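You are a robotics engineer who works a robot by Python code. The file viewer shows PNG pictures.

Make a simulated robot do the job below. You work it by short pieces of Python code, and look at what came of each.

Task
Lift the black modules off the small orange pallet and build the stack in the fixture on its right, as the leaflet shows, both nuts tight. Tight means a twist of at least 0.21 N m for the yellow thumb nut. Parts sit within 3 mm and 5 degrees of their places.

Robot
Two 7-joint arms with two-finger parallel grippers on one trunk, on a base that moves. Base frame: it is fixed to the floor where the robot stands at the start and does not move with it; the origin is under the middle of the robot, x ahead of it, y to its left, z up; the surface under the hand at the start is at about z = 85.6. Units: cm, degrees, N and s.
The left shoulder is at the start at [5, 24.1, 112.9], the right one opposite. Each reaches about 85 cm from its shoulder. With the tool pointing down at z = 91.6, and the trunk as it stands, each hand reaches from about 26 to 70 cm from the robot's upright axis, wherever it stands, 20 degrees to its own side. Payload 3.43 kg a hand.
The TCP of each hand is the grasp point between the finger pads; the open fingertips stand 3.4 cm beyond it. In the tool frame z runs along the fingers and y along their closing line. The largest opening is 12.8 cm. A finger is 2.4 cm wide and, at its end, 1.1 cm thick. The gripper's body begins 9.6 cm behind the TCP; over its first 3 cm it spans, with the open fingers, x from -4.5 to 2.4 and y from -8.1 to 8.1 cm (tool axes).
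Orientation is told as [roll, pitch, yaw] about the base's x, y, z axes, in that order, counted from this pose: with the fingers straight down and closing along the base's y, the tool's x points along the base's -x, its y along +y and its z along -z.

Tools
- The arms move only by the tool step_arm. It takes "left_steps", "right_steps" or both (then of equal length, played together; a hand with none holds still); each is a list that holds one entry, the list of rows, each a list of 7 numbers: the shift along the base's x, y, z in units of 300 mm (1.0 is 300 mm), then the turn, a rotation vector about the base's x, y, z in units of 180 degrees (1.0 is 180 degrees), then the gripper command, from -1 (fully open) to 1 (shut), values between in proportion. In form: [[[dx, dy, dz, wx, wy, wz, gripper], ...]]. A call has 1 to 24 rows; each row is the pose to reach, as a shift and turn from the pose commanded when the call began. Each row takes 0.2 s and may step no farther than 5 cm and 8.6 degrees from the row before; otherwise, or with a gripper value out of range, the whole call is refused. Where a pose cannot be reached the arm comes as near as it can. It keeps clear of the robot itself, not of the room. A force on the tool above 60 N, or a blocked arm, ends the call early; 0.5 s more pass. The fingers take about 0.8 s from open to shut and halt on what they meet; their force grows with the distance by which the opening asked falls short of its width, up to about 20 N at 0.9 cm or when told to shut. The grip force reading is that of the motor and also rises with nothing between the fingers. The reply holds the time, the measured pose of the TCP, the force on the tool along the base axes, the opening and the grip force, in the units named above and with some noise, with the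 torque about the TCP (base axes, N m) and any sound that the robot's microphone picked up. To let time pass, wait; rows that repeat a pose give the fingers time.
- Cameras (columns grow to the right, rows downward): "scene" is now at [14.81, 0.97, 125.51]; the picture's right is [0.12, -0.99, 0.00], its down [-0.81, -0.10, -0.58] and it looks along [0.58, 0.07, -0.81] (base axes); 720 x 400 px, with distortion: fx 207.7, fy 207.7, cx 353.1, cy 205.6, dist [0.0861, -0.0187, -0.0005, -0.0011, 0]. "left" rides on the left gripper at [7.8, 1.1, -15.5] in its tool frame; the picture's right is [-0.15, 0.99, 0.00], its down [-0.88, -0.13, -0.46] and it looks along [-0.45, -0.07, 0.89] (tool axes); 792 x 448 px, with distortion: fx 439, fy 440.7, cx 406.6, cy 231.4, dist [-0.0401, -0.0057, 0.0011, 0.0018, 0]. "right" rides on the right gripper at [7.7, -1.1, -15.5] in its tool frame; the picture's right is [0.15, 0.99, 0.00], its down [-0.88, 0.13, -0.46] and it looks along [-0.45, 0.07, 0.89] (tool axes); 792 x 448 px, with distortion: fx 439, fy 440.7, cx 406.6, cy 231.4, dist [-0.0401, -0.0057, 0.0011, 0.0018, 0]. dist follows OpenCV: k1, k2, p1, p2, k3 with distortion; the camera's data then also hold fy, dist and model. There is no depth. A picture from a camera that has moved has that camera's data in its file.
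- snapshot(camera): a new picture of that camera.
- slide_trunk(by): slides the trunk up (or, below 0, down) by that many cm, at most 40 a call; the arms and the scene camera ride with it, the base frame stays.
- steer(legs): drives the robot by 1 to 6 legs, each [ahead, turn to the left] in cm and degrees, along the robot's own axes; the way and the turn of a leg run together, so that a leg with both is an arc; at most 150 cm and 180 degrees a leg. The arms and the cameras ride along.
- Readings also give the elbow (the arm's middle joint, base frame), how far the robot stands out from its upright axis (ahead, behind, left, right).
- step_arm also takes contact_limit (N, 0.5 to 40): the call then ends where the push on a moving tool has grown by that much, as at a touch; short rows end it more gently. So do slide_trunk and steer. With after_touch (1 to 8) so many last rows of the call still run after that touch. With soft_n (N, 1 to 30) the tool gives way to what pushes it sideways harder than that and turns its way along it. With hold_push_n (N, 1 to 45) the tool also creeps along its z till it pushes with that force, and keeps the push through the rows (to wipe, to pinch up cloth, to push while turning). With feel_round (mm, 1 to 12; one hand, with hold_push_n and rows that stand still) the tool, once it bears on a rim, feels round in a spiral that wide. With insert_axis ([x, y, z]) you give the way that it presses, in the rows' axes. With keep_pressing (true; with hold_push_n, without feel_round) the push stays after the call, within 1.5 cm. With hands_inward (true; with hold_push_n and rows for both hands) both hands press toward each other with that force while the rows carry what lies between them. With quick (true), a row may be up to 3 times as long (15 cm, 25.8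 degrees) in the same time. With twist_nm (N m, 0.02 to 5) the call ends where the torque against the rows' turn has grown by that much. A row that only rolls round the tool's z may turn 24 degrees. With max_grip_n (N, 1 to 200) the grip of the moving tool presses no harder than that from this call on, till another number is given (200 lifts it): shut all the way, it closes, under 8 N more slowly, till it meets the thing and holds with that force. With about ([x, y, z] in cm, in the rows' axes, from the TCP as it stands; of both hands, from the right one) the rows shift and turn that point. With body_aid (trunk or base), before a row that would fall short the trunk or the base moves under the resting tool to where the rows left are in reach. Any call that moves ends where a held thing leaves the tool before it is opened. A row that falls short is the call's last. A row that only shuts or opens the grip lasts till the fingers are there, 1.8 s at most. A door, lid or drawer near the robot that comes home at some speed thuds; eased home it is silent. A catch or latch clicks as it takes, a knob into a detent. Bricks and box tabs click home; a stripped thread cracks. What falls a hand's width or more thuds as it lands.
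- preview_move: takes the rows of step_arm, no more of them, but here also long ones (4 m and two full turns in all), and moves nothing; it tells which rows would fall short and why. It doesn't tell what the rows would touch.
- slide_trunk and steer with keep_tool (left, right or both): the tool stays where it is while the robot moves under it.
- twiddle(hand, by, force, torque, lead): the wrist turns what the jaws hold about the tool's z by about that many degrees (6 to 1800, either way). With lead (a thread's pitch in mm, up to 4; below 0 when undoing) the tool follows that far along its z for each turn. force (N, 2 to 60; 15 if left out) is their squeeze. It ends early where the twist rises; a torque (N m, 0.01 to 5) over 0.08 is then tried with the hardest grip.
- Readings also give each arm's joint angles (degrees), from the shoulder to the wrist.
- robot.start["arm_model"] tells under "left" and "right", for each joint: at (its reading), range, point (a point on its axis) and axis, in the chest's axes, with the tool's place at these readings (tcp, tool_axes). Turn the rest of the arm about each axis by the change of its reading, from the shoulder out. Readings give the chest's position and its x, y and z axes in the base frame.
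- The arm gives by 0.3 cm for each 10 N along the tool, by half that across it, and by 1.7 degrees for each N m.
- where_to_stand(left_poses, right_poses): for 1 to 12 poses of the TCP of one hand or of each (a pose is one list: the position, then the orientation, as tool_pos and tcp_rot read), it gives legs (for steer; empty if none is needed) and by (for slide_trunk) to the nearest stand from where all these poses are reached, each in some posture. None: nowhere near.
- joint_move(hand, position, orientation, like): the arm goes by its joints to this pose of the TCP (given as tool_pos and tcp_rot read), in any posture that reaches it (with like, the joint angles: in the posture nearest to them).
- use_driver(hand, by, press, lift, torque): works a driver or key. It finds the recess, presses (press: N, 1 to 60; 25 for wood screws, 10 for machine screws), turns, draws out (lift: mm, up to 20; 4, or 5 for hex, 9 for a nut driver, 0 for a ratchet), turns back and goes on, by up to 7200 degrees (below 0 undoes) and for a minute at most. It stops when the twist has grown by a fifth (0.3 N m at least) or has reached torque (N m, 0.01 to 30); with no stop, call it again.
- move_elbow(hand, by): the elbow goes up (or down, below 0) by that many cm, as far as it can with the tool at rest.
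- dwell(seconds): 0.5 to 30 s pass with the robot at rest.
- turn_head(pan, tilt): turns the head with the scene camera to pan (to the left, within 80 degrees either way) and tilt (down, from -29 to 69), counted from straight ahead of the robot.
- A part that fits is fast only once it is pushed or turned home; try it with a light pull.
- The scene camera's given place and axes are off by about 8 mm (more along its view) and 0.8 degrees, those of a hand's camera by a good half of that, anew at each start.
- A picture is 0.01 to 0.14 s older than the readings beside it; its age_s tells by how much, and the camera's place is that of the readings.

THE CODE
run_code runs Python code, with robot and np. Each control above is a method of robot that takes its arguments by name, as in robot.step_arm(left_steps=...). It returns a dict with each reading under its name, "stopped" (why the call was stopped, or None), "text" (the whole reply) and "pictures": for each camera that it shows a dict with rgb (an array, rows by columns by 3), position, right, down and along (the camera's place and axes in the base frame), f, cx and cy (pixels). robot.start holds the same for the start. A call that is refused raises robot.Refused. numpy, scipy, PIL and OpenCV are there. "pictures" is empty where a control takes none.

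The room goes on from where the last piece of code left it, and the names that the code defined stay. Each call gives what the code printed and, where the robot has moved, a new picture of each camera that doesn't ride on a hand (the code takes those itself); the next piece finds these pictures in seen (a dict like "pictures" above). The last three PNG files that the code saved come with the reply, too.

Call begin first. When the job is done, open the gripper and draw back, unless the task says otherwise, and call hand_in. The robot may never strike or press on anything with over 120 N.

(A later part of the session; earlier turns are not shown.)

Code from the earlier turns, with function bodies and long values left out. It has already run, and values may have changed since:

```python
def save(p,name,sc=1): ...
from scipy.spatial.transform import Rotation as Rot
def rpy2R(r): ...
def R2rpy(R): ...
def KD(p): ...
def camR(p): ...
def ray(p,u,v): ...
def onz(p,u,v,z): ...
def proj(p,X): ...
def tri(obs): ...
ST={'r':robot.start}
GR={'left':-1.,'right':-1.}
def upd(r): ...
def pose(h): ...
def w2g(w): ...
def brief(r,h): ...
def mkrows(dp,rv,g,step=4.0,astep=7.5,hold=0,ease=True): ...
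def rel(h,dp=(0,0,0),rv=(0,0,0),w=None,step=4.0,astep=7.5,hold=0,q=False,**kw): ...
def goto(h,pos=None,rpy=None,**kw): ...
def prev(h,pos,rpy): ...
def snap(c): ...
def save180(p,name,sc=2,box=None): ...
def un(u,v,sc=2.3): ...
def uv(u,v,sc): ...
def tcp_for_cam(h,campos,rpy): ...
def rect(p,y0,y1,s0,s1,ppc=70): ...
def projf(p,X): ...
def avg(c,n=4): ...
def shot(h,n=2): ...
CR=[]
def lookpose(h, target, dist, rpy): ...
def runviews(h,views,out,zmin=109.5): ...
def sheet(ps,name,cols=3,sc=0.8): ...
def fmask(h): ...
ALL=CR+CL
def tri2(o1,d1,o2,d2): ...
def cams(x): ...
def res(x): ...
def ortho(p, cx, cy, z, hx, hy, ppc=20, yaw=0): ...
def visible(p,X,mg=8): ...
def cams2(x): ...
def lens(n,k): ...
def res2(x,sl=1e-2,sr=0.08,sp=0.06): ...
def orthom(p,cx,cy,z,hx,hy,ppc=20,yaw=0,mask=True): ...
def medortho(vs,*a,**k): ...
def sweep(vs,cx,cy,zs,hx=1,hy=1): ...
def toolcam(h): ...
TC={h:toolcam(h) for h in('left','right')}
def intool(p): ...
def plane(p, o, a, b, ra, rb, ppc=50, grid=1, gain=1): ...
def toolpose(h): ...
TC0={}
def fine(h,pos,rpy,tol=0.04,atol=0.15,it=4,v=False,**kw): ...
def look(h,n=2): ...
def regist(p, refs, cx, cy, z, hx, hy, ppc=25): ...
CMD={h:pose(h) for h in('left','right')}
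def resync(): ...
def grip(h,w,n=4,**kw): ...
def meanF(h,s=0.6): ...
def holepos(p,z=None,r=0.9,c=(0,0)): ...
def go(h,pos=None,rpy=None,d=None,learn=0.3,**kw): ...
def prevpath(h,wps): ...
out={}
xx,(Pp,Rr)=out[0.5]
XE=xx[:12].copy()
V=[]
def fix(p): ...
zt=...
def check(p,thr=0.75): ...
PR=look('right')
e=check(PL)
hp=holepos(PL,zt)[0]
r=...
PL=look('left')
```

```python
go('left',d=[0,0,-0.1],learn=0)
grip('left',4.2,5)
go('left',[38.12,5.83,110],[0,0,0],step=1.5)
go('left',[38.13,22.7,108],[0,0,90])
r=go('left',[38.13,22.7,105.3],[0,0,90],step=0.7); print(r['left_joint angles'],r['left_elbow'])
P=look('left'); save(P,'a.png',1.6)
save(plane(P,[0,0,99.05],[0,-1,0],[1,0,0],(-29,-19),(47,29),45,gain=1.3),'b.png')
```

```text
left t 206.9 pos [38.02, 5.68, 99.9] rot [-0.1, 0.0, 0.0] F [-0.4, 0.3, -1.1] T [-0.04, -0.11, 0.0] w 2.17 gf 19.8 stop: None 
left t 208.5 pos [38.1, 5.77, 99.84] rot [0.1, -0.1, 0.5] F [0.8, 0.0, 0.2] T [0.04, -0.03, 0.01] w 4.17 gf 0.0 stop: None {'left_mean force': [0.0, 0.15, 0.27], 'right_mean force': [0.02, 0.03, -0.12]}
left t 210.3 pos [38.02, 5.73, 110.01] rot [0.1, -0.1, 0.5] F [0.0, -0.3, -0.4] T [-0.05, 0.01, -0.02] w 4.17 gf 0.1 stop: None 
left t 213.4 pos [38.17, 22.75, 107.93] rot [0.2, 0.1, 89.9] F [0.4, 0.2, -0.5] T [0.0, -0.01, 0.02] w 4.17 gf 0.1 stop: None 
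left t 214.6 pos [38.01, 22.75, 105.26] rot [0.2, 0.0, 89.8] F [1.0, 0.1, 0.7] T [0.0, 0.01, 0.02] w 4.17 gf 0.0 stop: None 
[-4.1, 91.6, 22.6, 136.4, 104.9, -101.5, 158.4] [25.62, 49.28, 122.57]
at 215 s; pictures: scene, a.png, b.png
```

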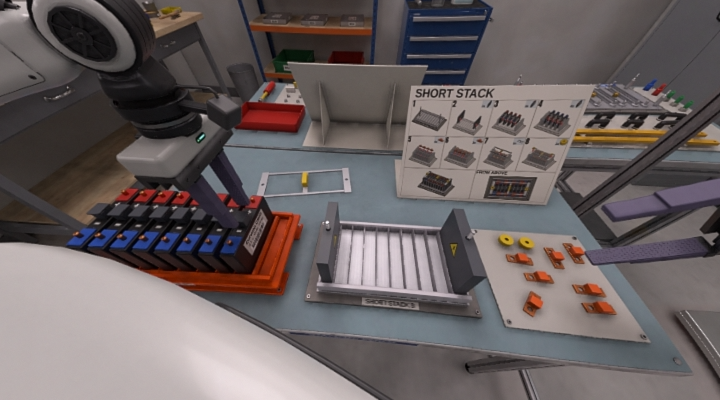

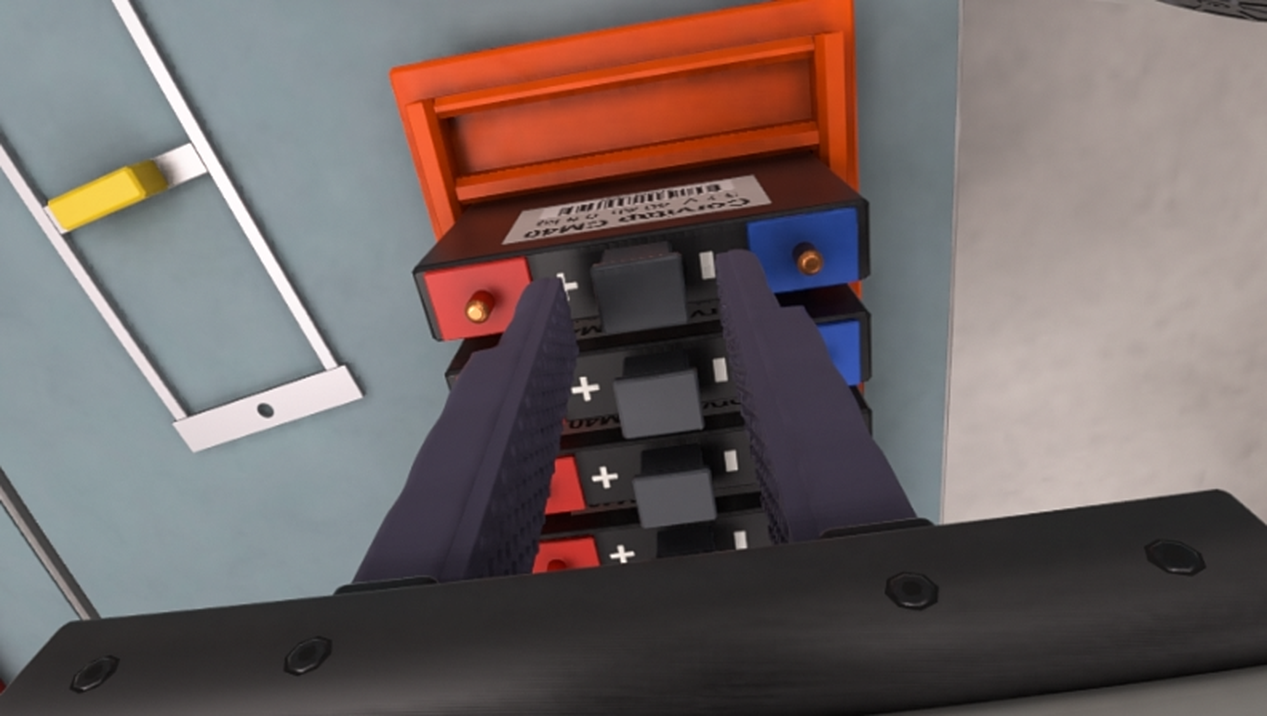

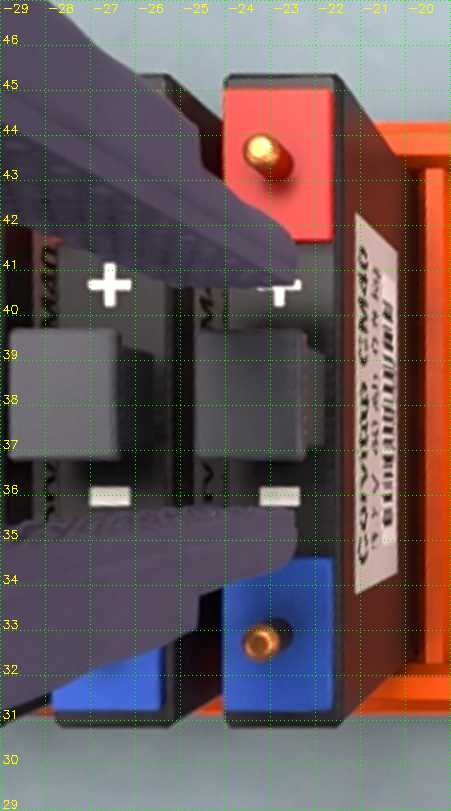

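```python
XC=38.17; YC=-7.84
SLOT={k:YC+(4.5-k)*3.1 for k in range(1,9)}
MY=[22.78+3.8*i for i in range(8)]
def colmask(im):
    r,g,b=[im[...,i].astype(float) for i in range(3)]
    red=(r-np.maximum(g,b))/(r+g+b+30); blue=(b-np.maximum(r,g)*0.5-r*0.5)/(r+g+b+30)
    return r-0.5*(g+b), b-0.5*(r+g)
def edges(prof,coord):
    hi=np.percentile(prof,75); thr=hi/2; c=len(prof)//2
    i=c
    while i>0 and prof[i]>thr: i-=1
    j=c
    while j<len(prof)-1 and prof[j]>thr: j+=1
    a=np.interp(thr,[prof[i],prof[i+1]],[coord[i],coord[i+1]]); b=np.interp(thr,[prof[j],prof[j-1]],[coord[j],coord[j-1]])
    return a,b
def modmeas(p,c,ax,ay,v=False):
    # c: guess of the centre on the pad plane; ax: long axis; ay: cross axis. returns (along, across, turn deg, colour at +ax)
    ppc=50; im=plane(p,c,ax,ay,(-8,8),(-1.7,1.7),ppc,grid=0)
    A=np.linspace(-8,8,im.shape[1]);B=np.linspace(-1.7,1.7,im.shape[0])
    R_,B_=colmask(im); o=[]
    for s in(1,-1):
        sel=(s*A>6.1)&(s*A<6.55); mid=abs(B)<0.7
        isred=R_[mid][:,sel].mean()>B_[mid][:,sel].mean(); m=R_ if isred else B_
        e=edges(m[:,sel].mean(1),B)
        pr=m[mid].mean(0); idx=np.where(s*A>6.2)[0][::s]; thr=pr[sel].mean()/2
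        k=np.argmax(pr[idx]<thr); end=np.interp(thr,[pr[idx[k]],pr[idx[k-1]]],[A[idx[k]],A[idx[k-1]]])
        o.append((end,np.mean(e),e[1]-e[0],isred))
    if v: print(np.round(o,2))
    return np.array([(o[0][0]+o[1][0])/2,(o[0][1]+o[1][1])/2,np.degrees((o[0][1]-o[1][1])/12.65)]),('red' if o[0][3] else 'blue'),o[0][0]-o[1][0],(o[0][2],o[1][2])
print(modmeas(P,[38.13,22.78,99.05],[1,0,0],[0,1,0],True))
go('left',[38.13,22.78,108],[0,0,90],step=1.5)
go('left',None,[0,0,0],astep=8.3)
go('left',None,[0,0,-90],astep=8.3)
r=go('left',[38.13,22.78,105.3],[0,0,-90],step=0.7); print(r['left_joint angles'],r['left_elbow'])
P=look('left'); print(modmeas(P,[38.13,22.78,99.05],[1,0,0],[0,1,0],True),P['bp'])
save(P,'a.png',1.3)
for k in(1,7): prevpath('left',[[38.1,22.8,115.5,0,0,-90],[38.1,SLOT[k],115.5,0,0,-90],[38.1,SLOT[k],100,0,0,-90]])
```

```text
[[ 6.92  0.04  2.46  1.  ]
 [-6.93  0.06  2.47  0.  ]]
(array([-0.  ,  0.05, -0.09]), 'red', np.float64(13.852362036732842), (np.float64(2.45788859375087), np.float64(2.4667035222672062)))
left t 215.9 pos [38.14, 22.9, 108.18] rot [0.1, 0.0, 89.8] F [1.3, -0.1, 0.1] T [-0.02, 0.0, 0.02] w 4.17 gf 0.1 stop: None 
left t 218.5 pos [38.16, 22.8, 107.97] rot [0.0, 0.1, -0.1] F [0.1, 0.1, 0.4] T [-0.04, -0.03, 0.02] w 4.17 gf 0.1 stop: None 
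left t 221.0 pos [38.12, 22.78, 107.99] rot [-0.2, -0.1, -90.0] F [0.0, 1.2, -0.2] T [0.01, 0.0, -0.01] w 4.17 gf 0.2 stop: None 
left t 222.1 pos [38.2, 22.86, 105.34] rot [-0.2, -0.2, -89.8] F [1.2, 0.0, -0.1] T [-0.01, -0.01, 0.04] w 4.17 gf 0.0 stop: None 
[-7.7, 91.7, 27.0, 135.9, 105.5, -102.0, -21.4] [25.63, 48.99, 122.27]
[[ 6.95 -0.23  2.95  1.  ]
 [-6.93  0.05  2.43  0.  ]]
(array([ 0.01, -0.09, -1.27]), 'red', np.float64(13.885966439341514), (np.float64(2.9477335164835163), np.float64(2.426519339403203))) [ 38.14  22.84 105.33]
every row is in reach
left hand would fall short: row 2, 3 (row 2: joint 2 at its end (1 is at the shoulder); short by 13.3 cm and 0.0 degrees; another posture of the arm reaches the last pose; with body_aid the robot looks for a place from which the rows are in reach)
at 223 s; pictures: scene, a.png
```

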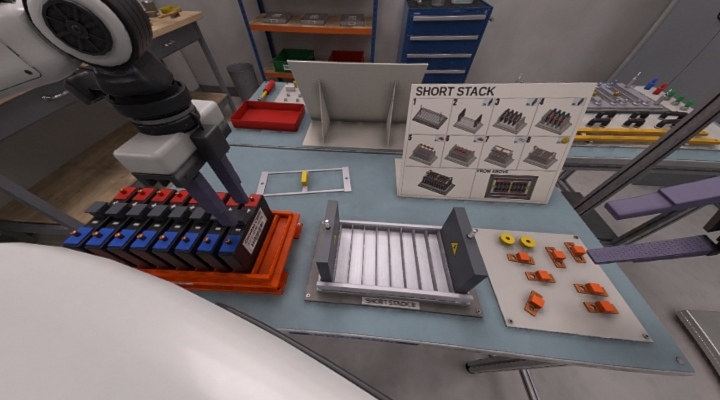

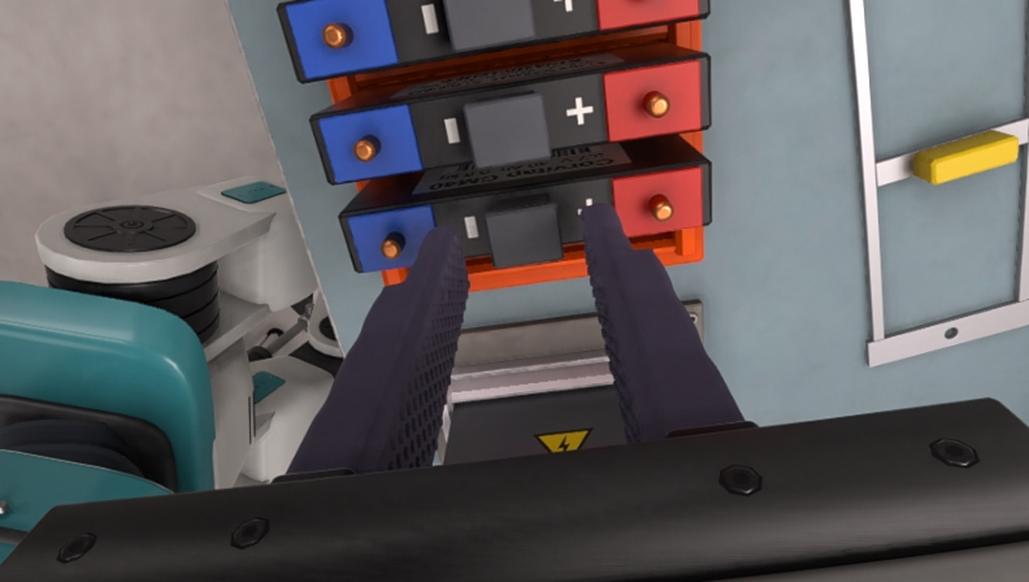

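```python
def colmask(im):
    r,g,b=[im[...,i].astype(float) for i in range(3)]
    return np.maximum(r-0.5*(g+b)-4*np.maximum(g-b-8,0),0), np.maximum(b-0.5*(r+g),0)
print(modmeas(P,[38.13,22.78,99.05],[1,0,0],[0,1,0],True))
go('left',[39,22.78,114],[0,0,-90],step=2)
print(ST['r']['left_joint angles'],ST['r']['chest position'],ST['r']['chest axes'])
r=upd(robot.joint_move(hand='left',position=[39,20,114],orientation=[0,0,-90],like=[135,60,-112,125,115,-100,-20])); resync()
print(r['text'])
for k in(1,7,8): prevpath('left',[[38.1,22.8,102.7,0,0,-90],[38.1,22.8,115.5,0,0,-90],[38.1,SLOT[k],115.5,0,0,-90],[38.1,SLOT[k],100,0,0,-90]])
```

```text
[[ 6.95  0.02  2.46  1.  ]
 [-6.93  0.05  2.43  0.  ]]
(array([ 0.01,  0.04, -0.15]), 'red', np.float64(13.885966439341514), (np.float64(2.4575187295295233), np.float64(2.426519339403203)))
left t 224.0 pos [38.99, 22.81, 113.82] rot [-0.2, -0.1, -89.7] F [0.2, 1.1, 0.0] T [0.04, -0.01, -0.01] w 4.17 gf 0.1 stop: None 
[-2.6, 104.1, 32.9, 126.3, 120.3, -104.5, -24.8] [0.01, -0.04, 120.51] [[0.9384, -0.3457, 0.0], [0.3457, 0.9384, 0.0], [0.0, 0.0, 1.0]]
time_s: 229.2
left_tool_pos: [38.9, 19.94, 113.91]
left_tcp_rot: [0.2, -0.2, -90.2]
left_wrist_force: [0.0, -0.2, 0.6]
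left_ft_torque: [0.02, 0.0, 0.01]
left_grip_width: 4.17
left_grip_force: 0.0
left_joint angles: [144.9, 75.9, -112.4, 126.6, 119.1, -107.0, -17.4]
left_elbow: [28.93, 46.56, 127.79]
right_tool_pos: [35.87, -40.06, 105.99]
right_tcp_rot: [60.1, 0.0, 0.0]
right_wrist_force: [1.1, 0.2, 0.3]
right_ft_torque: [-0.01, 0.0, -0.02]
right_grip_width: 12.8
right_grip_force: 0.2
right_joint angles: [58.7, 43.8, -33.9, 64.9, -61.6, 112.2, -171.8]
right_elbow: [8.48, -50.86, 110.03]
trunk travel left (down, up): [-37.7, 2.4]
robot x, y, heading: [-0.15, -0.16, -20.0]
stands out: [59.7, 28.0, 60.3, 51.9]
chest position: [-0.01, -0.05, 120.55]
chest axes: [[0.9384, -0.3457, 0.0002], [0.3457, 0.9384, 0.0001], [-0.0002, -0.0001, 1.0]]
head pan, tilt: [24.9, 49.9]
every row is in reach
every row is in reach
every row is in reach
at 229 s; pictures: scene
```

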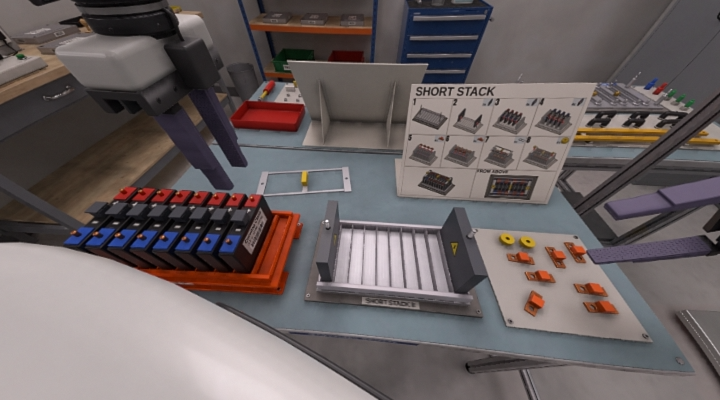

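```python
def pick_mod(i,yaw):
    y=MY[i]
    go('left',[38.13,y,108],[0,0,yaw],w=4.2,astep=8.3,q=True)
    go('left',[38.13,y,105.2],[0,0,yaw],step=0.7,q=True)
    P=look('left'); m,col,L,Wd=modmeas(P,[38.13,y,99.05],[1,0,0],[0,1,0])
    print('module',m,col,round(L,2),np.round(Wd,2),'tool',P['bp'],R2rpy(P['bR']))
    assert abs(L-13.86)<0.25 and abs(Wd[0]-2.45)<0.2 and abs(Wd[1]-2.45)<0.2
    tgt=np.array([38.13+m[0],y+m[1],102.7])+0.5*(P['tp']-P['bp'])
    r=go('left',tgt,[0,0,yaw+m[2]*0.5],step=0.5,contact_limit=4)
    assert not r['stopped']
    r=grip('left',0,6)
    G=look('left'); zp=G['bp'][2]-99.05
    print('in hand',inhand(G,zp))
    go('left',d=[0,0,1.0],step=0.25,q=True)
    print(meanF('left'))
    return G,zp
def inhand(P,zp):
    return modmeas(intool(P),[0,0,zp],[0,1,0],[1,0,0])
G,zp=pick_mod(0,-90)
P=look('left'); print(inhand(P,zp)); sheet([G,P],'a.png',1,1.3)
```

```text
module [-0.01 -0.05 -0.07] red 13.87 [2.45 2.43] tool [ 38.18  22.78 105.24] [ -0.32  -0.04 -89.74]
left t 233.5 pos [38.34, 22.79, 102.72] rot [-0.3, -0.1, -89.8] F [-0.4, 0.6, 0.5] T [0.03, 0.01, 0.0] w 4.17 gf 0.2 stop: None 
left t 235.5 pos [38.3, 22.78, 102.72] rot [0.0, 0.4, -89.6] F [-0.7, -0.2, -0.4] T [-0.03, -0.01, 0.02] w 2.67 gf 19.9 stop: None {'left_mean force': [-0.35, 0.05, 0.14], 'right_mean force': [0.1, 0.13, 0.03]}
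in hand (array([-0.02, -0.05, -0.32]), 'red', np.float64(13.874743327166618), (np.float64(2.466144963586098), np.float64(2.4597101289540397)))
(array([ 0.  ,  0.42, -7.76]), array([0.02, 0.  , 0.03]))
(array([-0.02, -0.05, -0.34]), 'red', np.float64(13.871764004112187), (np.float64(2.479363426920156), np.float64(2.4699850086598474)))
at 239 s; pictures: scene, a.png
```

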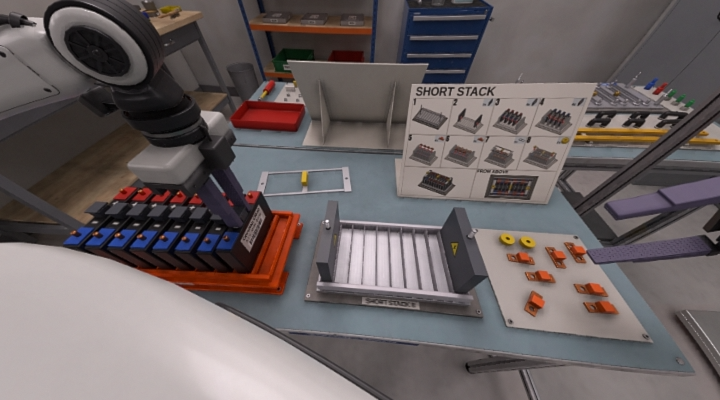

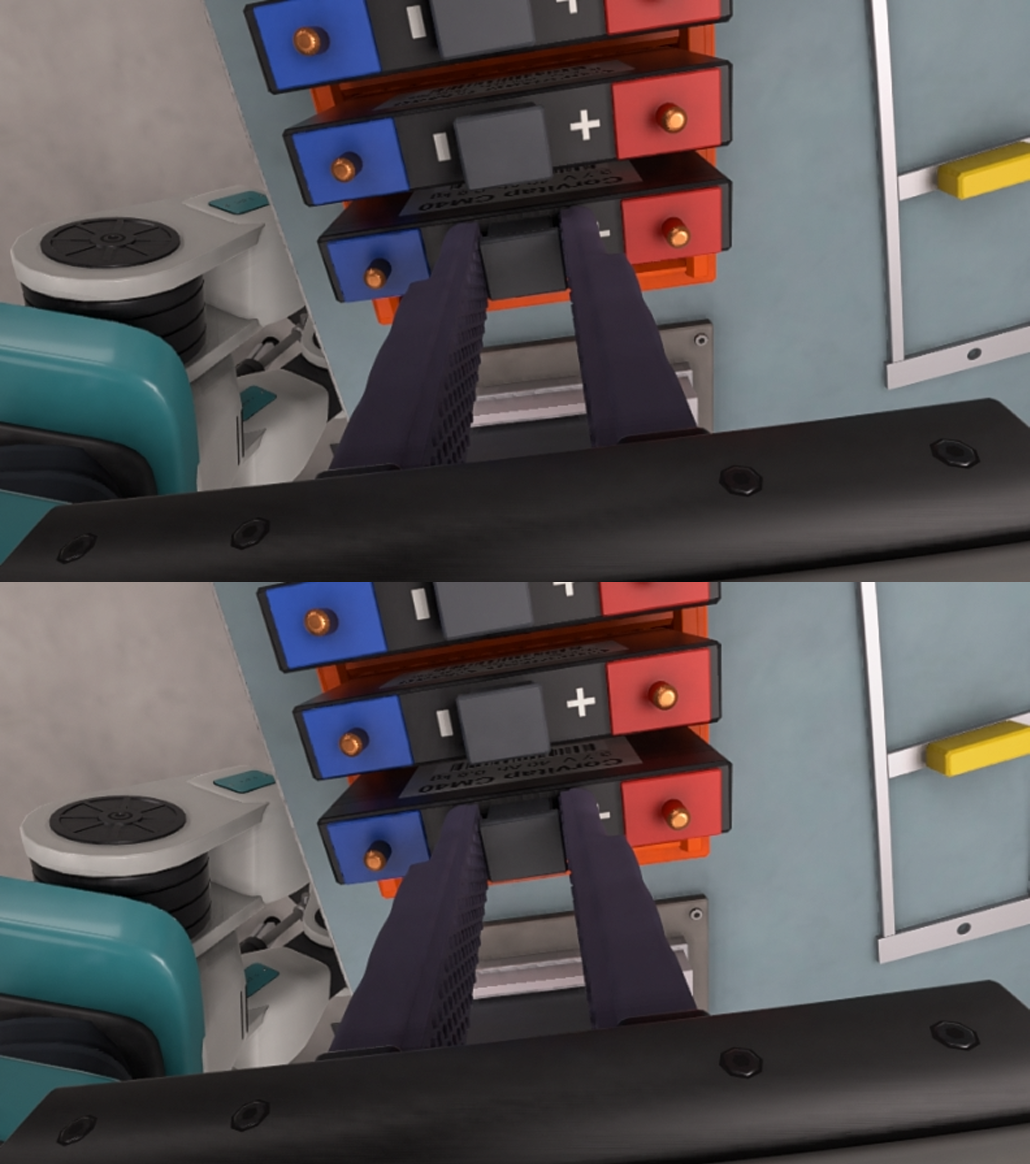

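```python
def carry_mod(k,G,zp,yaw0,yaw=-90):
    m=inhand(G,zp)[0]
    # module's down direction in the tool frame: only the tilt about the closing axis is kept
    dn=G['bR'].T@np.array([0,0,-1.]); dn[1]=0; dn/=np.linalg.norm(dn)
    foot=np.array([m[1],m[0],zp])+8.95*dn
    go('left',d=[0,0,3],step=0.6,contact_limit=8,q=True)
    go('left',[None,None,115.6],step=1.5,q=True)
    m2=inhand(look('left'),zp); print('in hand',m2[:3],'foot',foot)
    assert abs(m2[0]-m).max()<0.3
    Rt=rpy2R([0,0,yaw-m[2]]); d=Rt@dn
    Rt=Rot.align_vectors([[0,0,-1.]],[d])[0].as_matrix()@Rt
    rp=R2rpy(Rt); tgt=np.array([XC,SLOT[k],0])-Rt@foot
    return tgt,rp,foot
def hover_mod(tgt,rp,foot,k):
    r=go('left',[tgt[0],tgt[1],115.6],rp,step=2.2,astep=6)
    assert not r['stopped'] and abs(pose('left')[0][1]-tgt[1])<0.6
    P=look('left'); e=check(P); print('foot',P['bp']+P['bR']@foot,'slot',XC,SLOT[k],e)
    return P
tgt,rp,foot=carry_mod(7,G,zp,-90); print(tgt,rp)
P=hover_mod(tgt,rp,foot,7)
r=go('left',[tgt[0],tgt[1],tgt[2]+90.0],rp,step=0.5,contact_limit=4)
P2=look('left'); e=check(P2); print('foot',P2['bp']+P2['bR']@foot)
sheet([P,P2],'a.png',1,1.3)
```

```text
in hand (array([-0.02, -0.05, -0.22]), 'red', np.float64(13.867712170723394)) foot [-0.1  -0.02 12.67]
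[ 38.19 -15.56  12.67] [  0.     0.31 -89.68]
left t 246.4 pos [38.2, -15.58, 115.47] rot [0.0, 0.4, -89.6] F [0.9, -0.6, -8.5] T [-0.02, -0.03, -0.04] w 2.66 gf 20.2 stop: None 
   mat [-0.01 -0.07  0.97]
foot [ 38.09 -15.67 102.88] slot 38.17 -15.59 [-0.01 -0.07]
left t 253.1 pos [38.28, -15.69, 102.62] rot [0.0, 0.4, -89.6] F [0.5, -0.7, -7.6] T [0.03, 0.02, -0.02] w 2.66 gf 20.1 stop: None 
   rodR [-0.04 -0.02  0.84]
foot [ 38.17 -15.69  89.93]
at 254 s; pictures: scene, a.png
```

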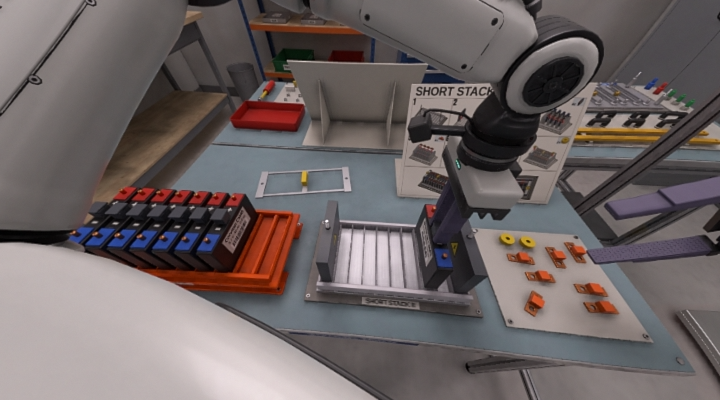

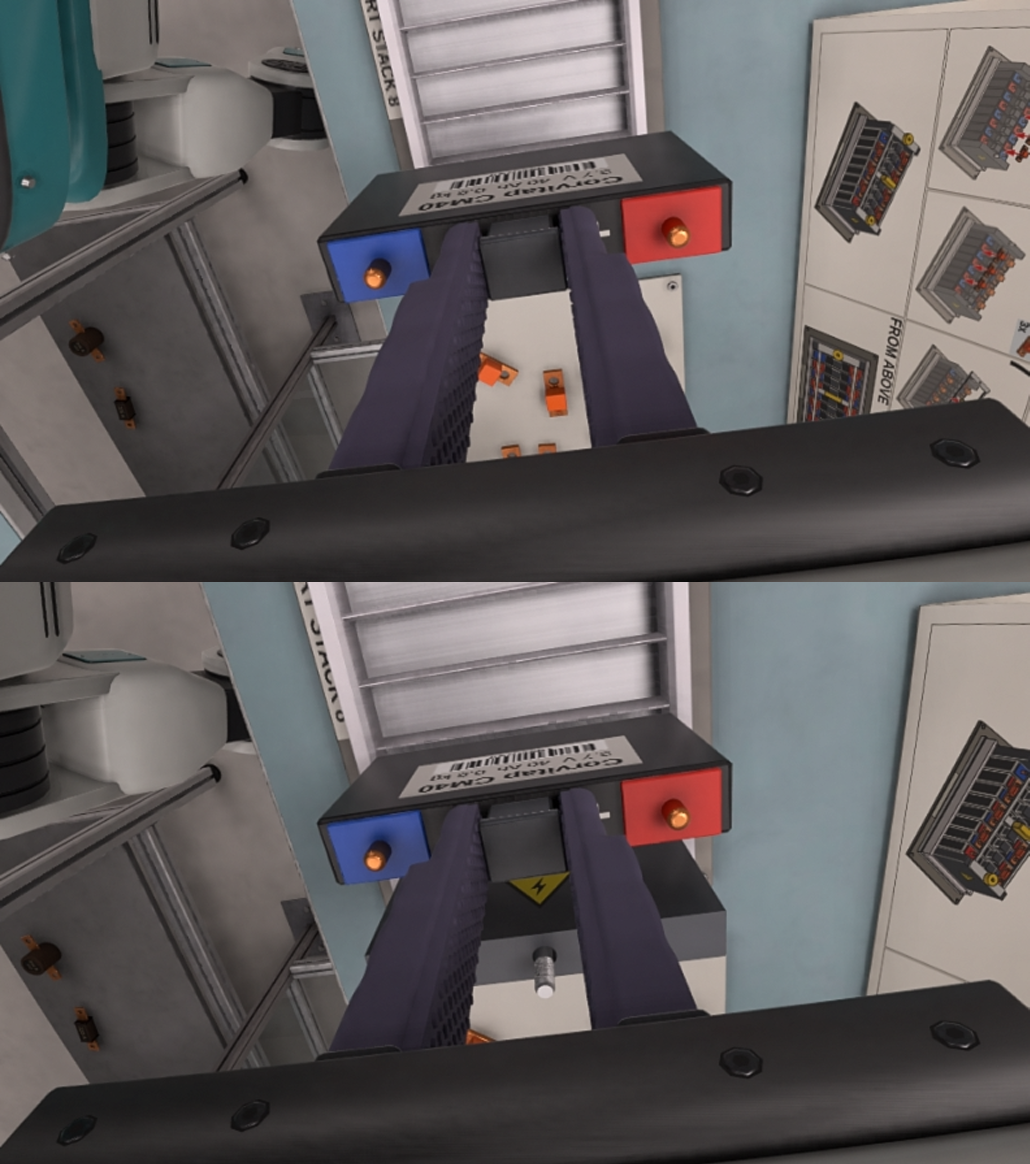

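```python
r=go('left',[tgt[0],tgt[1]+0.04,tgt[2]+86.6],rp,step=0.2,contact_limit=9)
print(meanF('left'))
P2=look('left'); print('foot',P2['bp']+P2['bR']@foot,inhand(P2,zp)[0]); save(P2,'a.png',1.3)
```

```text
left t 257.5 pos [38.26, -15.6, 100.03] rot [0.0, 0.3, -89.7] F [0.0, 0.3, -5.1] T [-0.06, -0.12, -0.04] w 2.67 gf 20.4 stop: stopped in row 17 (left hand): the force on the tool changed by as much as was asked; the commanded pose now lies on the row's line, as far along as the tool got 
(array([-0.3 , -1.2 , -5.47]), array([-0.14, -0.07, -0.04]))
foot [ 38.15 -15.66  87.36] [-0.02 -0.04 -0.23]
at 259 s; pictures: scene, a.png
```

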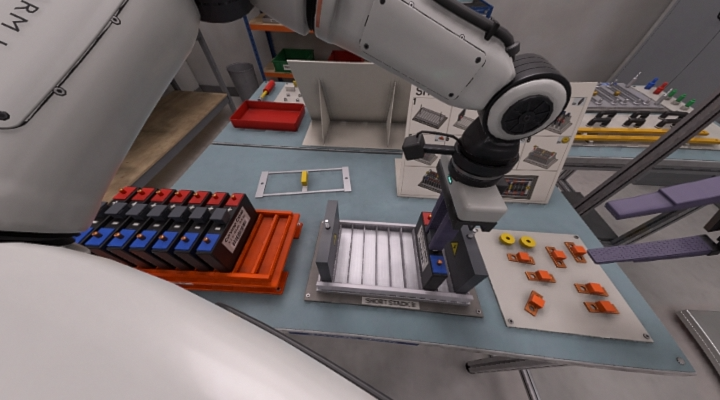

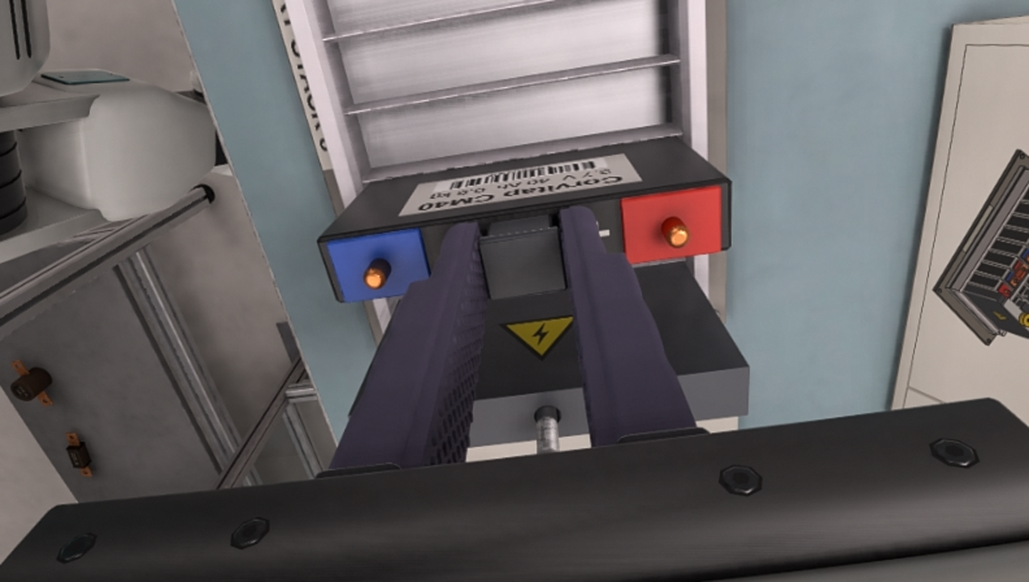

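```python
def release_mod():
    go('left',d=[0,0,-0.15],learn=0,q=True)
    grip('left',4.2,5)
    go('left',[None,None,108],step=1.5,q=True)
def lower_mod(tgt,rp,foot,k):
    r=go('left',[tgt[0],tgt[1],tgt[2]+99.3],rp,step=0.6,contact_limit=4,q=True); assert not r['stopped']
    P=look('left'); f=P['bp']+P['bR']@foot; print('foot at 99',f)
    tgt=tgt.copy(); tgt[:2]+=0.5*np.clip(np.array([XC,SLOT[k]])-f[:2],-0.2,0.2)
    r=go('left',[tgt[0],tgt[1],tgt[2]+90.0],rp,step=0.5,contact_limit=5); assert not r['stopped']
    P=look('left'); f=P['bp']+P['bR']@foot; print('foot at 90',f,'slot',SLOT[k])
    tgt[:2]+=0.5*np.clip(np.array([XC,SLOT[k]])-f[:2],-0.2,0.2)
    r=go('left',[tgt[0],tgt[1],tgt[2]+86.6],rp,step=0.2,contact_limit=9)
    P=look('left'); f=P['bp']+P['bR']@foot; print('foot',f,meanF('left'))
    return P,f
release_mod()
prevpath('left',[[38.1,MY[1],108,0,0,-90],[38.1,MY[1],102.7,0,0,-90],[38.1,MY[1],115.5,0,0,-90],[38.1,SLOT[5],115.5,0,0,-90],[38.1,SLOT[5],100,0,0,-90]])
G,zp=pick_mod(1,-90)
tgt,rp,foot=carry_mod(5,G,zp,-90)
print(ST['r']['left_joint angles'])
P=hover_mod(tgt,rp,foot,5)
P2,f=lower_mod(tgt,rp,foot,5); save(P2,'a.png',1.2)
```

```text
left t 261.0 pos [38.27, -15.57, 100.04] rot [-0.1, 0.2, -89.8] F [0.4, 0.1, 0.2] T [0.01, 0.0, 0.03] w 4.2 gf 0.1 stop: None {'left_mean force': [-0.29, -0.18, -1.17], 'right_mean force': [0.06, -0.16, -0.07]}
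left hand would fall short: row 3, 4, 5 (row 3: joint 6 at its end (1 is at the shoulder); short by 4.8 cm and 0.0 degrees; another posture of the arm reaches the last pose; with body_aid the robot looks for a place from which the rows are in reach)
module [-0.03 -0.05 -0.11] red 13.91 [2.47 2.45] tool [ 38.11  26.59 105.25] [ -0.16  -0.07 -89.9 ]
left t 268.7 pos [38.16, 26.57, 102.6] rot [-0.2, 0.0, -89.9] F [0.1, -0.9, -0.2] T [0.02, -0.03, 0.01] w 4.2 gf 0.1 stop: None 
left t 270.5 pos [38.16, 26.57, 102.59] rot [-0.2, 0.0, -89.9] F [0.6, 0.8, -0.3] T [0.01, -0.01, 0.01] w 2.68 gf 20.0 stop: None {'left_mean force': [0.26, -0.13, 0.01], 'right_mean force': [0.13, 0.18, 0.1]}
in hand (array([-0.02, -0.03, -0.19]), 'red', np.float64(13.893543769137105), (np.float64(2.469214090910709), np.float64(2.451338688694608)))
(array([-0.02,  0.09, -7.95]), array([0.  , 0.02, 0.01]))
in hand (array([-0.02, -0.02, -0.12]), 'red', np.float64(13.889840657242436)) foot [-0.03 -0.02 12.59]
[27.5, 120.4, -2.8, 125.0, 127.6, -95.0, -41.3]
left t 282.7 pos [38.32, -2.32, 115.55] rot [0.2, 0.0, -89.9] F [-0.4, -0.3, -8.0] T [-0.01, 0.01, 0.03] w 2.68 gf 19.7 stop: None 
!! OFF [ 0.13  7.03 -0.05] [ 0.05 -0.2  -0.09]
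['left hand out of reach, approached as far as the arm can: row 14 (row 14: joint 2 at its end (1 is at the shoulder); short by 0.7 cm and 0.0 degrees)']
Traceback (most recent call last):
  File "code48", line 21, in <module>
    P=hover_mod(tgt,rp,foot,5)
  File "code46", line 17, in hover_mod
    assert not r['stopped'] and abs(pose('left')[0][1]-tgt[1])<0.6
           ^^^^^^^^^^^^^^^^^^^^^^^^^^^^^^^^^^^^^^^^^^^^^^^^^^^^^^^
AssertionError
at 283 s; pictures: scene
```

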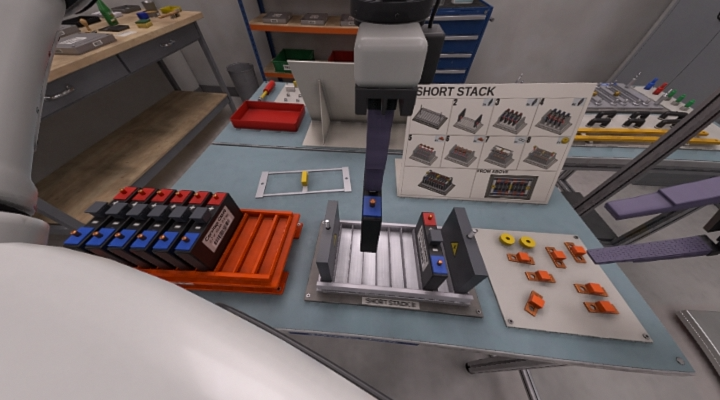

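```python
tgt=tgt+np.array([0,SLOT[1]-SLOT[5],0])
prevpath('left',[[tgt[0],tgt[1],115.5,*rp],[tgt[0],tgt[1],108,*rp],[tgt[0],tgt[1],99.5,*rp]])
P=hover_mod(tgt,rp,foot,1); print(ST['r']['left_joint angles'])
go('left',[tgt[0],tgt[1],tgt[2]+101.5],rp,step=0.5,q=True)
P=look('left'); print(P['bp']+P['bR']@foot,tgt)
P2,f=lower_mod(tgt,rp,foot,1); save(P2,'a.png',1.2)
```

```text
every row is in reach
left t 283.8 pos [38.07, 3.04, 115.62] rot [0.1, 0.0, -89.9] F [0.3, 0.0, -7.6] T [0.0, 0.02, -0.01] w 2.68 gf 20.1 stop: None 
   sNL [-0.03 -0.01  0.88]
   rodL [-0.05 -0.03  0.94]
foot [ 38.02   2.97 103.09] slot 38.17 3.01 [-0.04 -0.02]
[-50.4, 137.1, 81.5, 115.5, 123.9, -94.8, 2.2]
[ 38.05   3.04 101.64] [38.19  3.05 12.59]
foot at 99 [38.05  2.96 99.34]
left t 292.1 pos [38.23, 3.12, 102.55] rot [-0.4, 0.0, -89.8] F [1.0, -0.1, -8.8] T [0.01, 0.01, -0.01] w 2.68 gf 19.6 stop: None 
foot at 90 [38.05  3.05 90.  ] slot 3.01
left t 296.5 pos [38.2, 2.98, 99.87] rot [0.0, -0.2, -89.6] F [-1.5, -0.8, -5.4] T [-0.08, -0.09, -0.07] w 2.68 gf 20.2 stop: stopped in row 17 (left hand): the force on the tool changed by as much as was asked; the commanded pose now lies on the row's line, as far along as the tool got 
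foot [38.12  2.89 87.25] (array([-2.41, -1.61, -5.56]), array([-0.18,  0.11, -0.16]))
at 298 s; pictures: scene, a.png
```

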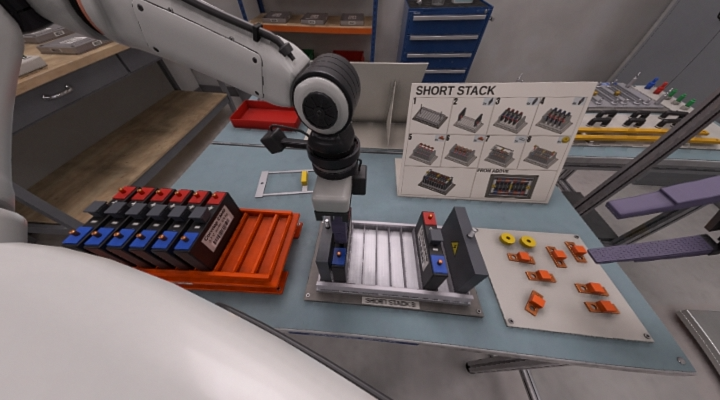

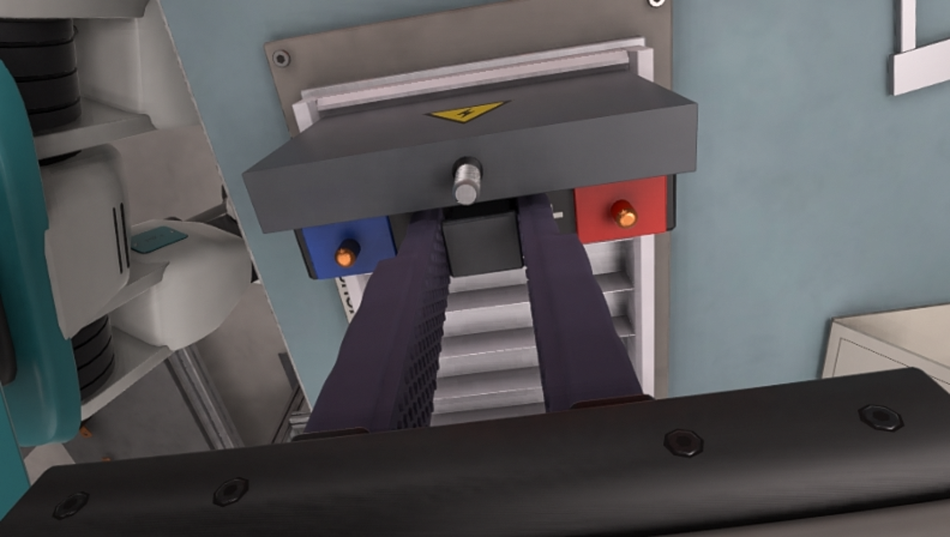

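```python
release_mod()
go('right',[34,-42,116],[0,0,-20])
r=go('right',[22,-44,118],[0,0,-20]); print(r['right_joint angles'],r['right_elbow'])
go('left',[42,10,115],[0,0,-90])
r=upd(robot.joint_move(hand='left',position=[44,10,115],orientation=[0,0,-90],like=[135,50,-112,115,120,-95,-20])); resync(); brief(r,'left'); print(r['left_joint angles'])
def heading():
    a=ST['r']['chest axes'][0]; return np.degrees(np.arctan2(a[1],a[0]))
def turn_to(hd):
    d=hd-heading()
    old={h:pose(h) for h in CMD}
    r=upd(robot.steer(legs=[[0,float(d)]])); resync()
    print('heading',round(heading(),1),'chest',r['chest position'],'stop',r['stopped'],'left',r['left_tool_pos'],r['left_tcp_rot'],r['left_wrist_force'])
    assert not r['stopped']
    return r
turn_to(8)
upd(robot.turn_head(pan=5,tilt=50))
for i in(2,4,7):
    for yaw in(-90,90): prevpath('left',[[40,MY[i],112,0,0,-30*np.sign(-yaw)],[38.1,MY[i],108,0,0,yaw],[38.1,MY[i],102.7,0,0,yaw],[38.1,MY[i],115.5,0,0,yaw]])
```

```text
left t 300.4 pos [38.2, 2.98, 99.86] rot [0.0, -0.4, -89.5] F [0.1, -0.3, 0.4] T [-0.04, 0.0, 0.03] w 4.19 gf 0.0 stop: None {'left_mean force': [-0.27, -0.1, -1.11], 'right_mean force': [-0.01, 0.03, -0.2]}
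right t 304.2 pos [34.04, -41.92, 116.17] rot [-0.3, -0.3, -20.3] F [0.6, 0.4, 0.4] T [0.01, 0.0, -0.04] w 12.8 gf 0.1 stop: None 
right t 305.6 pos [22.07, -44.01, 118.14] rot [0.1, -0.1, -20.2] F [-0.6, -0.6, -0.5] T [0.01, -0.01, -0.03] w 12.8 gf 0.1 stop: None 
[125.6, 67.6, -91.5, 109.1, -65.4, 114.4, -133.2] [-2.9, -54.44, 128.4]
left t 306.6 pos [41.9, 10.13, 115.01] rot [-0.1, -0.3, -90.3] F [-0.9, -0.6, 0.2] T [0.0, -0.02, 0.01] w 4.19 gf 0.1 stop: None 
left t 312.6 pos [44.07, 9.9, 115.0] rot [-0.2, -0.2, -89.9] F [0.6, 0.3, 0.3] T [-0.01, 0.02, -0.02] w 4.19 gf 0.1 stop: None 
[131.8, 54.2, -106.0, 111.6, 119.1, -98.6, -13.7]
heading 8.2 chest [-0.0, -0.06, 120.58] stop None left [33.88, 29.79, 114.9] [-0.3, -0.1, -61.7] [-0.1, 0.3, 0.0]
every row is in reach
every row is in reach
every row is in reach
every row is in reach
every row is in reach
every row is in reach
at 316 s; pictures: scene
```

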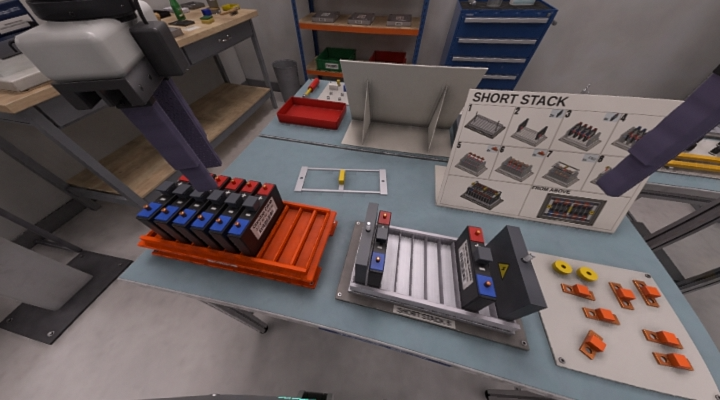

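```python
def reach(h,wps):
    p,R=CMD[h]
    rows=[[float(a) for a in list((np.array(w[:3])-p)/30)+list(Rot.from_matrix(rpy2R(w[3:])@R.T).as_rotvec()/np.pi)+[GR[h]]] for w in wps]
    t=robot.preview_move(**{h+'_steps':[rows]})['text']
    if 'every row' not in t: print(t)
    return 'every row' in t
def place_mod(k,G,zp,hd=None):
    tgt,rp,foot=carry_mod(k,G,zp,0)
    print('joints',ST['r']['left_joint angles'])
    yaw=R2rpy(CMD['left'][1])[2]
    if yaw>0:
        go('left',[40,28,116],[0,0,20],step=2.2,astep=5,q=True)
        go('left',[40,26,116],[0,0,-50],step=2.2,astep=5,q=True)
    else:
        go('left',[40,26,116],[0,0,-65],step=2.2,astep=5,q=True)
    if hd is not None: turn_to(hd)
    assert reach('left',[[tgt[0],tgt[1],115.6,*rp],[tgt[0],tgt[1],108,*rp],[tgt[0],tgt[1],99.5,*rp]])
    P=hover_mod(tgt,rp,foot,k); mm=inhand(P,zp); print('in hand',mm[:3])
    assert mm[1]==('red' if k%2 else 'blue')
    go('left',[tgt[0],tgt[1],tgt[2]+101.5],rp,step=0.5,q=True)
    return lower_mod(tgt,rp,foot,k)
G,zp=pick_mod(2,-90)
P2,f=place_mod(3,G,zp); save(P2,'a.png',1.2)
if abs(f[2]-87.3)<0.2: release_mod()
```

```text
module [-0.08  0.06 -0.11] red 13.86 [2.45 2.42] tool [ 38.08  30.44 105.2 ] [ -0.14  -0.04 -89.92]
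left t 320.7 pos [38.08, 30.44, 102.81] rot [-0.1, -0.1, -89.9] F [-0.7, -0.7, -0.2] T [0.0, 0.0, 0.03] w 4.19 gf 0.0 stop: None 
left t 322.5 pos [38.08, 30.43, 102.81] rot [-0.1, -0.1, -89.9] F [-0.7, -0.2, -0.3] T [0.01, 0.01, 0.0] w 2.68 gf 20.5 stop: None {'left_mean force': [0.04, -0.03, 0.27], 'right_mean force': [0.15, 0.12, 0.13]}
in hand (array([-0.02, -0.03, -0.22]), 'red', np.float64(13.88143625511708), (np.float64(2.469722723976531), np.float64(2.446850283050283)))
(array([ 0.11, -0.1 , -7.94]), array([-0.01,  0.  , -0.02]))
in hand (array([-0.02, -0.02, -0.2 ]), 'red', np.float64(13.880395581981666)) foot [-0.02 -0.02 12.63]
joints [127.2, 49.9, -103.7, 102.3, 116.1, -99.9, -46.3]
left t 333.2 pos [38.21, -3.23, 115.54] rot [0.3, 0.0, -89.8] F [0.4, 0.1, -7.5] T [0.01, -0.02, 0.01] w 2.68 gf 20.4 stop: None 
foot [ 38.14  -3.24 102.92] slot 38.17 -3.1899999999999995 None
in hand (array([-0.02, -0.02, -0.17]), 'red', np.float64(13.87902359444863))
foot at 99 [38.22 -3.19 99.28]
left t 340.9 pos [38.11, -3.06, 102.57] rot [0.2, -0.1, -89.7] F [0.4, 0.2, -7.4] T [-0.03, 0.02, -0.01] w 2.68 gf 19.8 stop: None 
foot at 90 [38.19 -3.12 89.99] slot -3.1899999999999995
left t 345.4 pos [38.12, -3.22, 99.96] rot [-0.1, 0.1, -89.9] F [-1.2, 0.9, -4.9] T [-0.04, -0.1, -0.04] w 2.68 gf 20.2 stop: stopped in row 17 (left hand): the force on the tool changed by as much as was asked; the commanded pose now lies on the row's line, as far along as the tool got 
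foot [38.08 -3.26 87.3 ] (array([ 0.1 , -0.33, -6.02]), array([-0.05, -0.09, -0.02]))
left t 348.9 pos [38.13, -3.24, 99.95] rot [-0.1, 0.1, -89.9] F [-0.4, 0.1, 1.4] T [0.01, 0.0, -0.01] w 4.2 gf 0.0 stop: None {'left_mean force': [-0.15, 0.04, -0.98], 'right_mean force': [-0.05, -0.09, 0.15]}
at 351 s; pictures: scene, a.png
```

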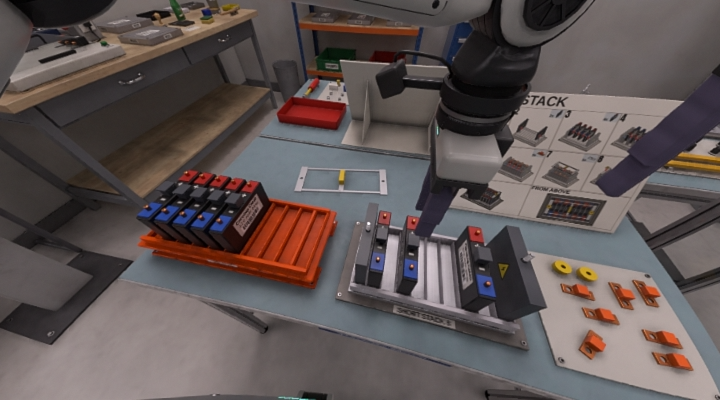

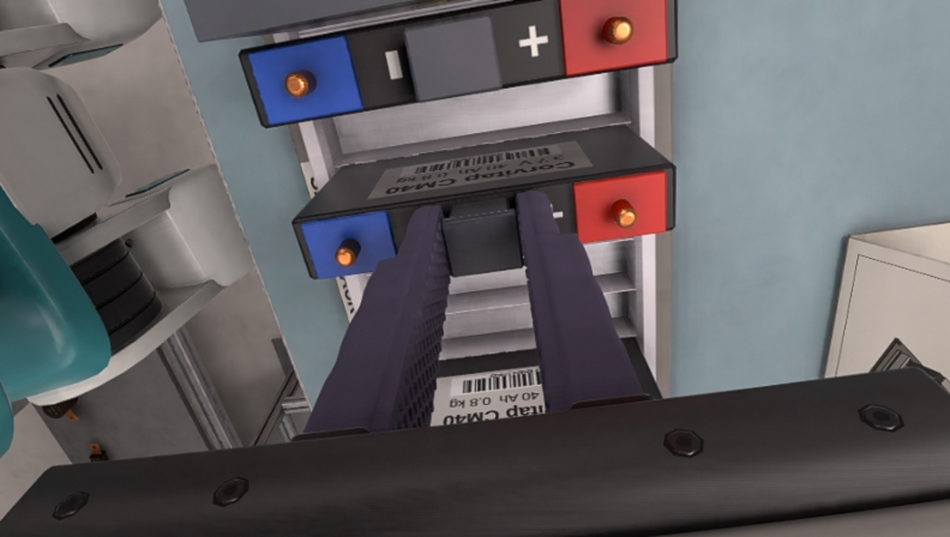

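```python
G,zp=pick_mod(3,-90)
P2,f=place_mod(5,G,zp,-10); save(P2,'a.png',1.2)
if abs(f[2]-87.3)<0.2: release_mod()
```

```text
module [ 0.03 -0.06 -0.02] red 13.86 [2.46 2.43] tool [ 38.15  34.16 105.1 ] [ -0.15   0.07 -89.9 ]
left t 356.0 pos [38.17, 34.16, 102.7] rot [-0.1, 0.1, -89.9] F [-0.5, -0.2, 0.8] T [0.01, -0.03, -0.01] w 4.2 gf 0.2 stop: None 
left t 357.8 pos [38.16, 34.16, 102.7] rot [-0.1, 0.1, -89.9] F [0.4, -0.3, -0.3] T [0.0, -0.02, -0.02] w 2.65 gf 20.0 stop: None {'left_mean force': [-0.01, 0.0, 0.14], 'right_mean force': [-0.04, 0.07, 0.1]}
in hand (array([-0.03, -0.02, -0.13]), 'red', np.float64(13.888436512606503), (np.float64(2.4694681851777194), np.float64(2.4534634045200083)))
(array([ 0.05, -0.29, -7.62]), array([-0.01,  0.01,  0.02]))
in hand (array([-0.03, -0.01, -0.15]), 'red', np.float64(13.884983857856955)) foot [-0.03 -0.03 12.6 ]
joints [128.9, 53.4, -106.6, 100.0, 114.9, -101.2, -52.5]
heading -10.0 chest [0.12, 0.13, 120.71] stop None left [46.13, 12.34, 115.83] [-0.1, 0.1, -83.2] [1.5, 0.6, -7.5]
left t 369.8 pos [38.22, -9.58, 115.73] rot [0.0, 0.1, -89.8] F [0.2, -0.1, -8.5] T [-0.02, 0.0, 0.0] w 2.65 gf 20.1 stop: None 
   mat [ 0.07 -0.1   0.93]
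   rodR [ 0.01 -0.12  0.86]
foot [ 38.12  -9.61 103.13] slot 38.17 -9.39 [ 0.04 -0.11]
in hand (array([-0.02, -0.01, -0.13]), 'red', np.float64(13.882417520682212))
foot at 99 [37.99 -9.42 99.46]
left t 378.0 pos [38.28, -9.38, 102.63] rot [0.0, 0.1, -89.8] F [0.0, 0.0, -7.6] T [-0.01, -0.01, -0.02] w 2.65 gf 20.2 stop: None 
foot at 90 [38.18 -9.42 90.08] slot -9.39
left t 382.7 pos [38.19, -9.32, 99.88] rot [0.0, -0.2, -89.9] F [-0.9, -1.3, -5.4] T [-0.17, -0.02, 0.01] w 2.65 gf 20.1 stop: stopped in row 18 (left hand): the force on the tool changed by as much as was asked; the commanded pose now lies on the row's line, as far along as the tool got 
foot [38.13 -9.4  87.27] (array([-1.12, -1.92, -6.05]), array([-0.21,  0.01, -0.03]))
left t 386.6 pos [38.19, -9.31, 99.87] rot [0.0, -0.2, -89.9] F [0.3, -0.7, -0.4] T [0.05, 0.02, -0.02] w 4.18 gf 0.1 stop: None {'left_mean force': [-0.52, -0.14, -1.02], 'right_mean force': [0.02, -0.16, 0.08]}
at 389 s; pictures: scene, a.png
```

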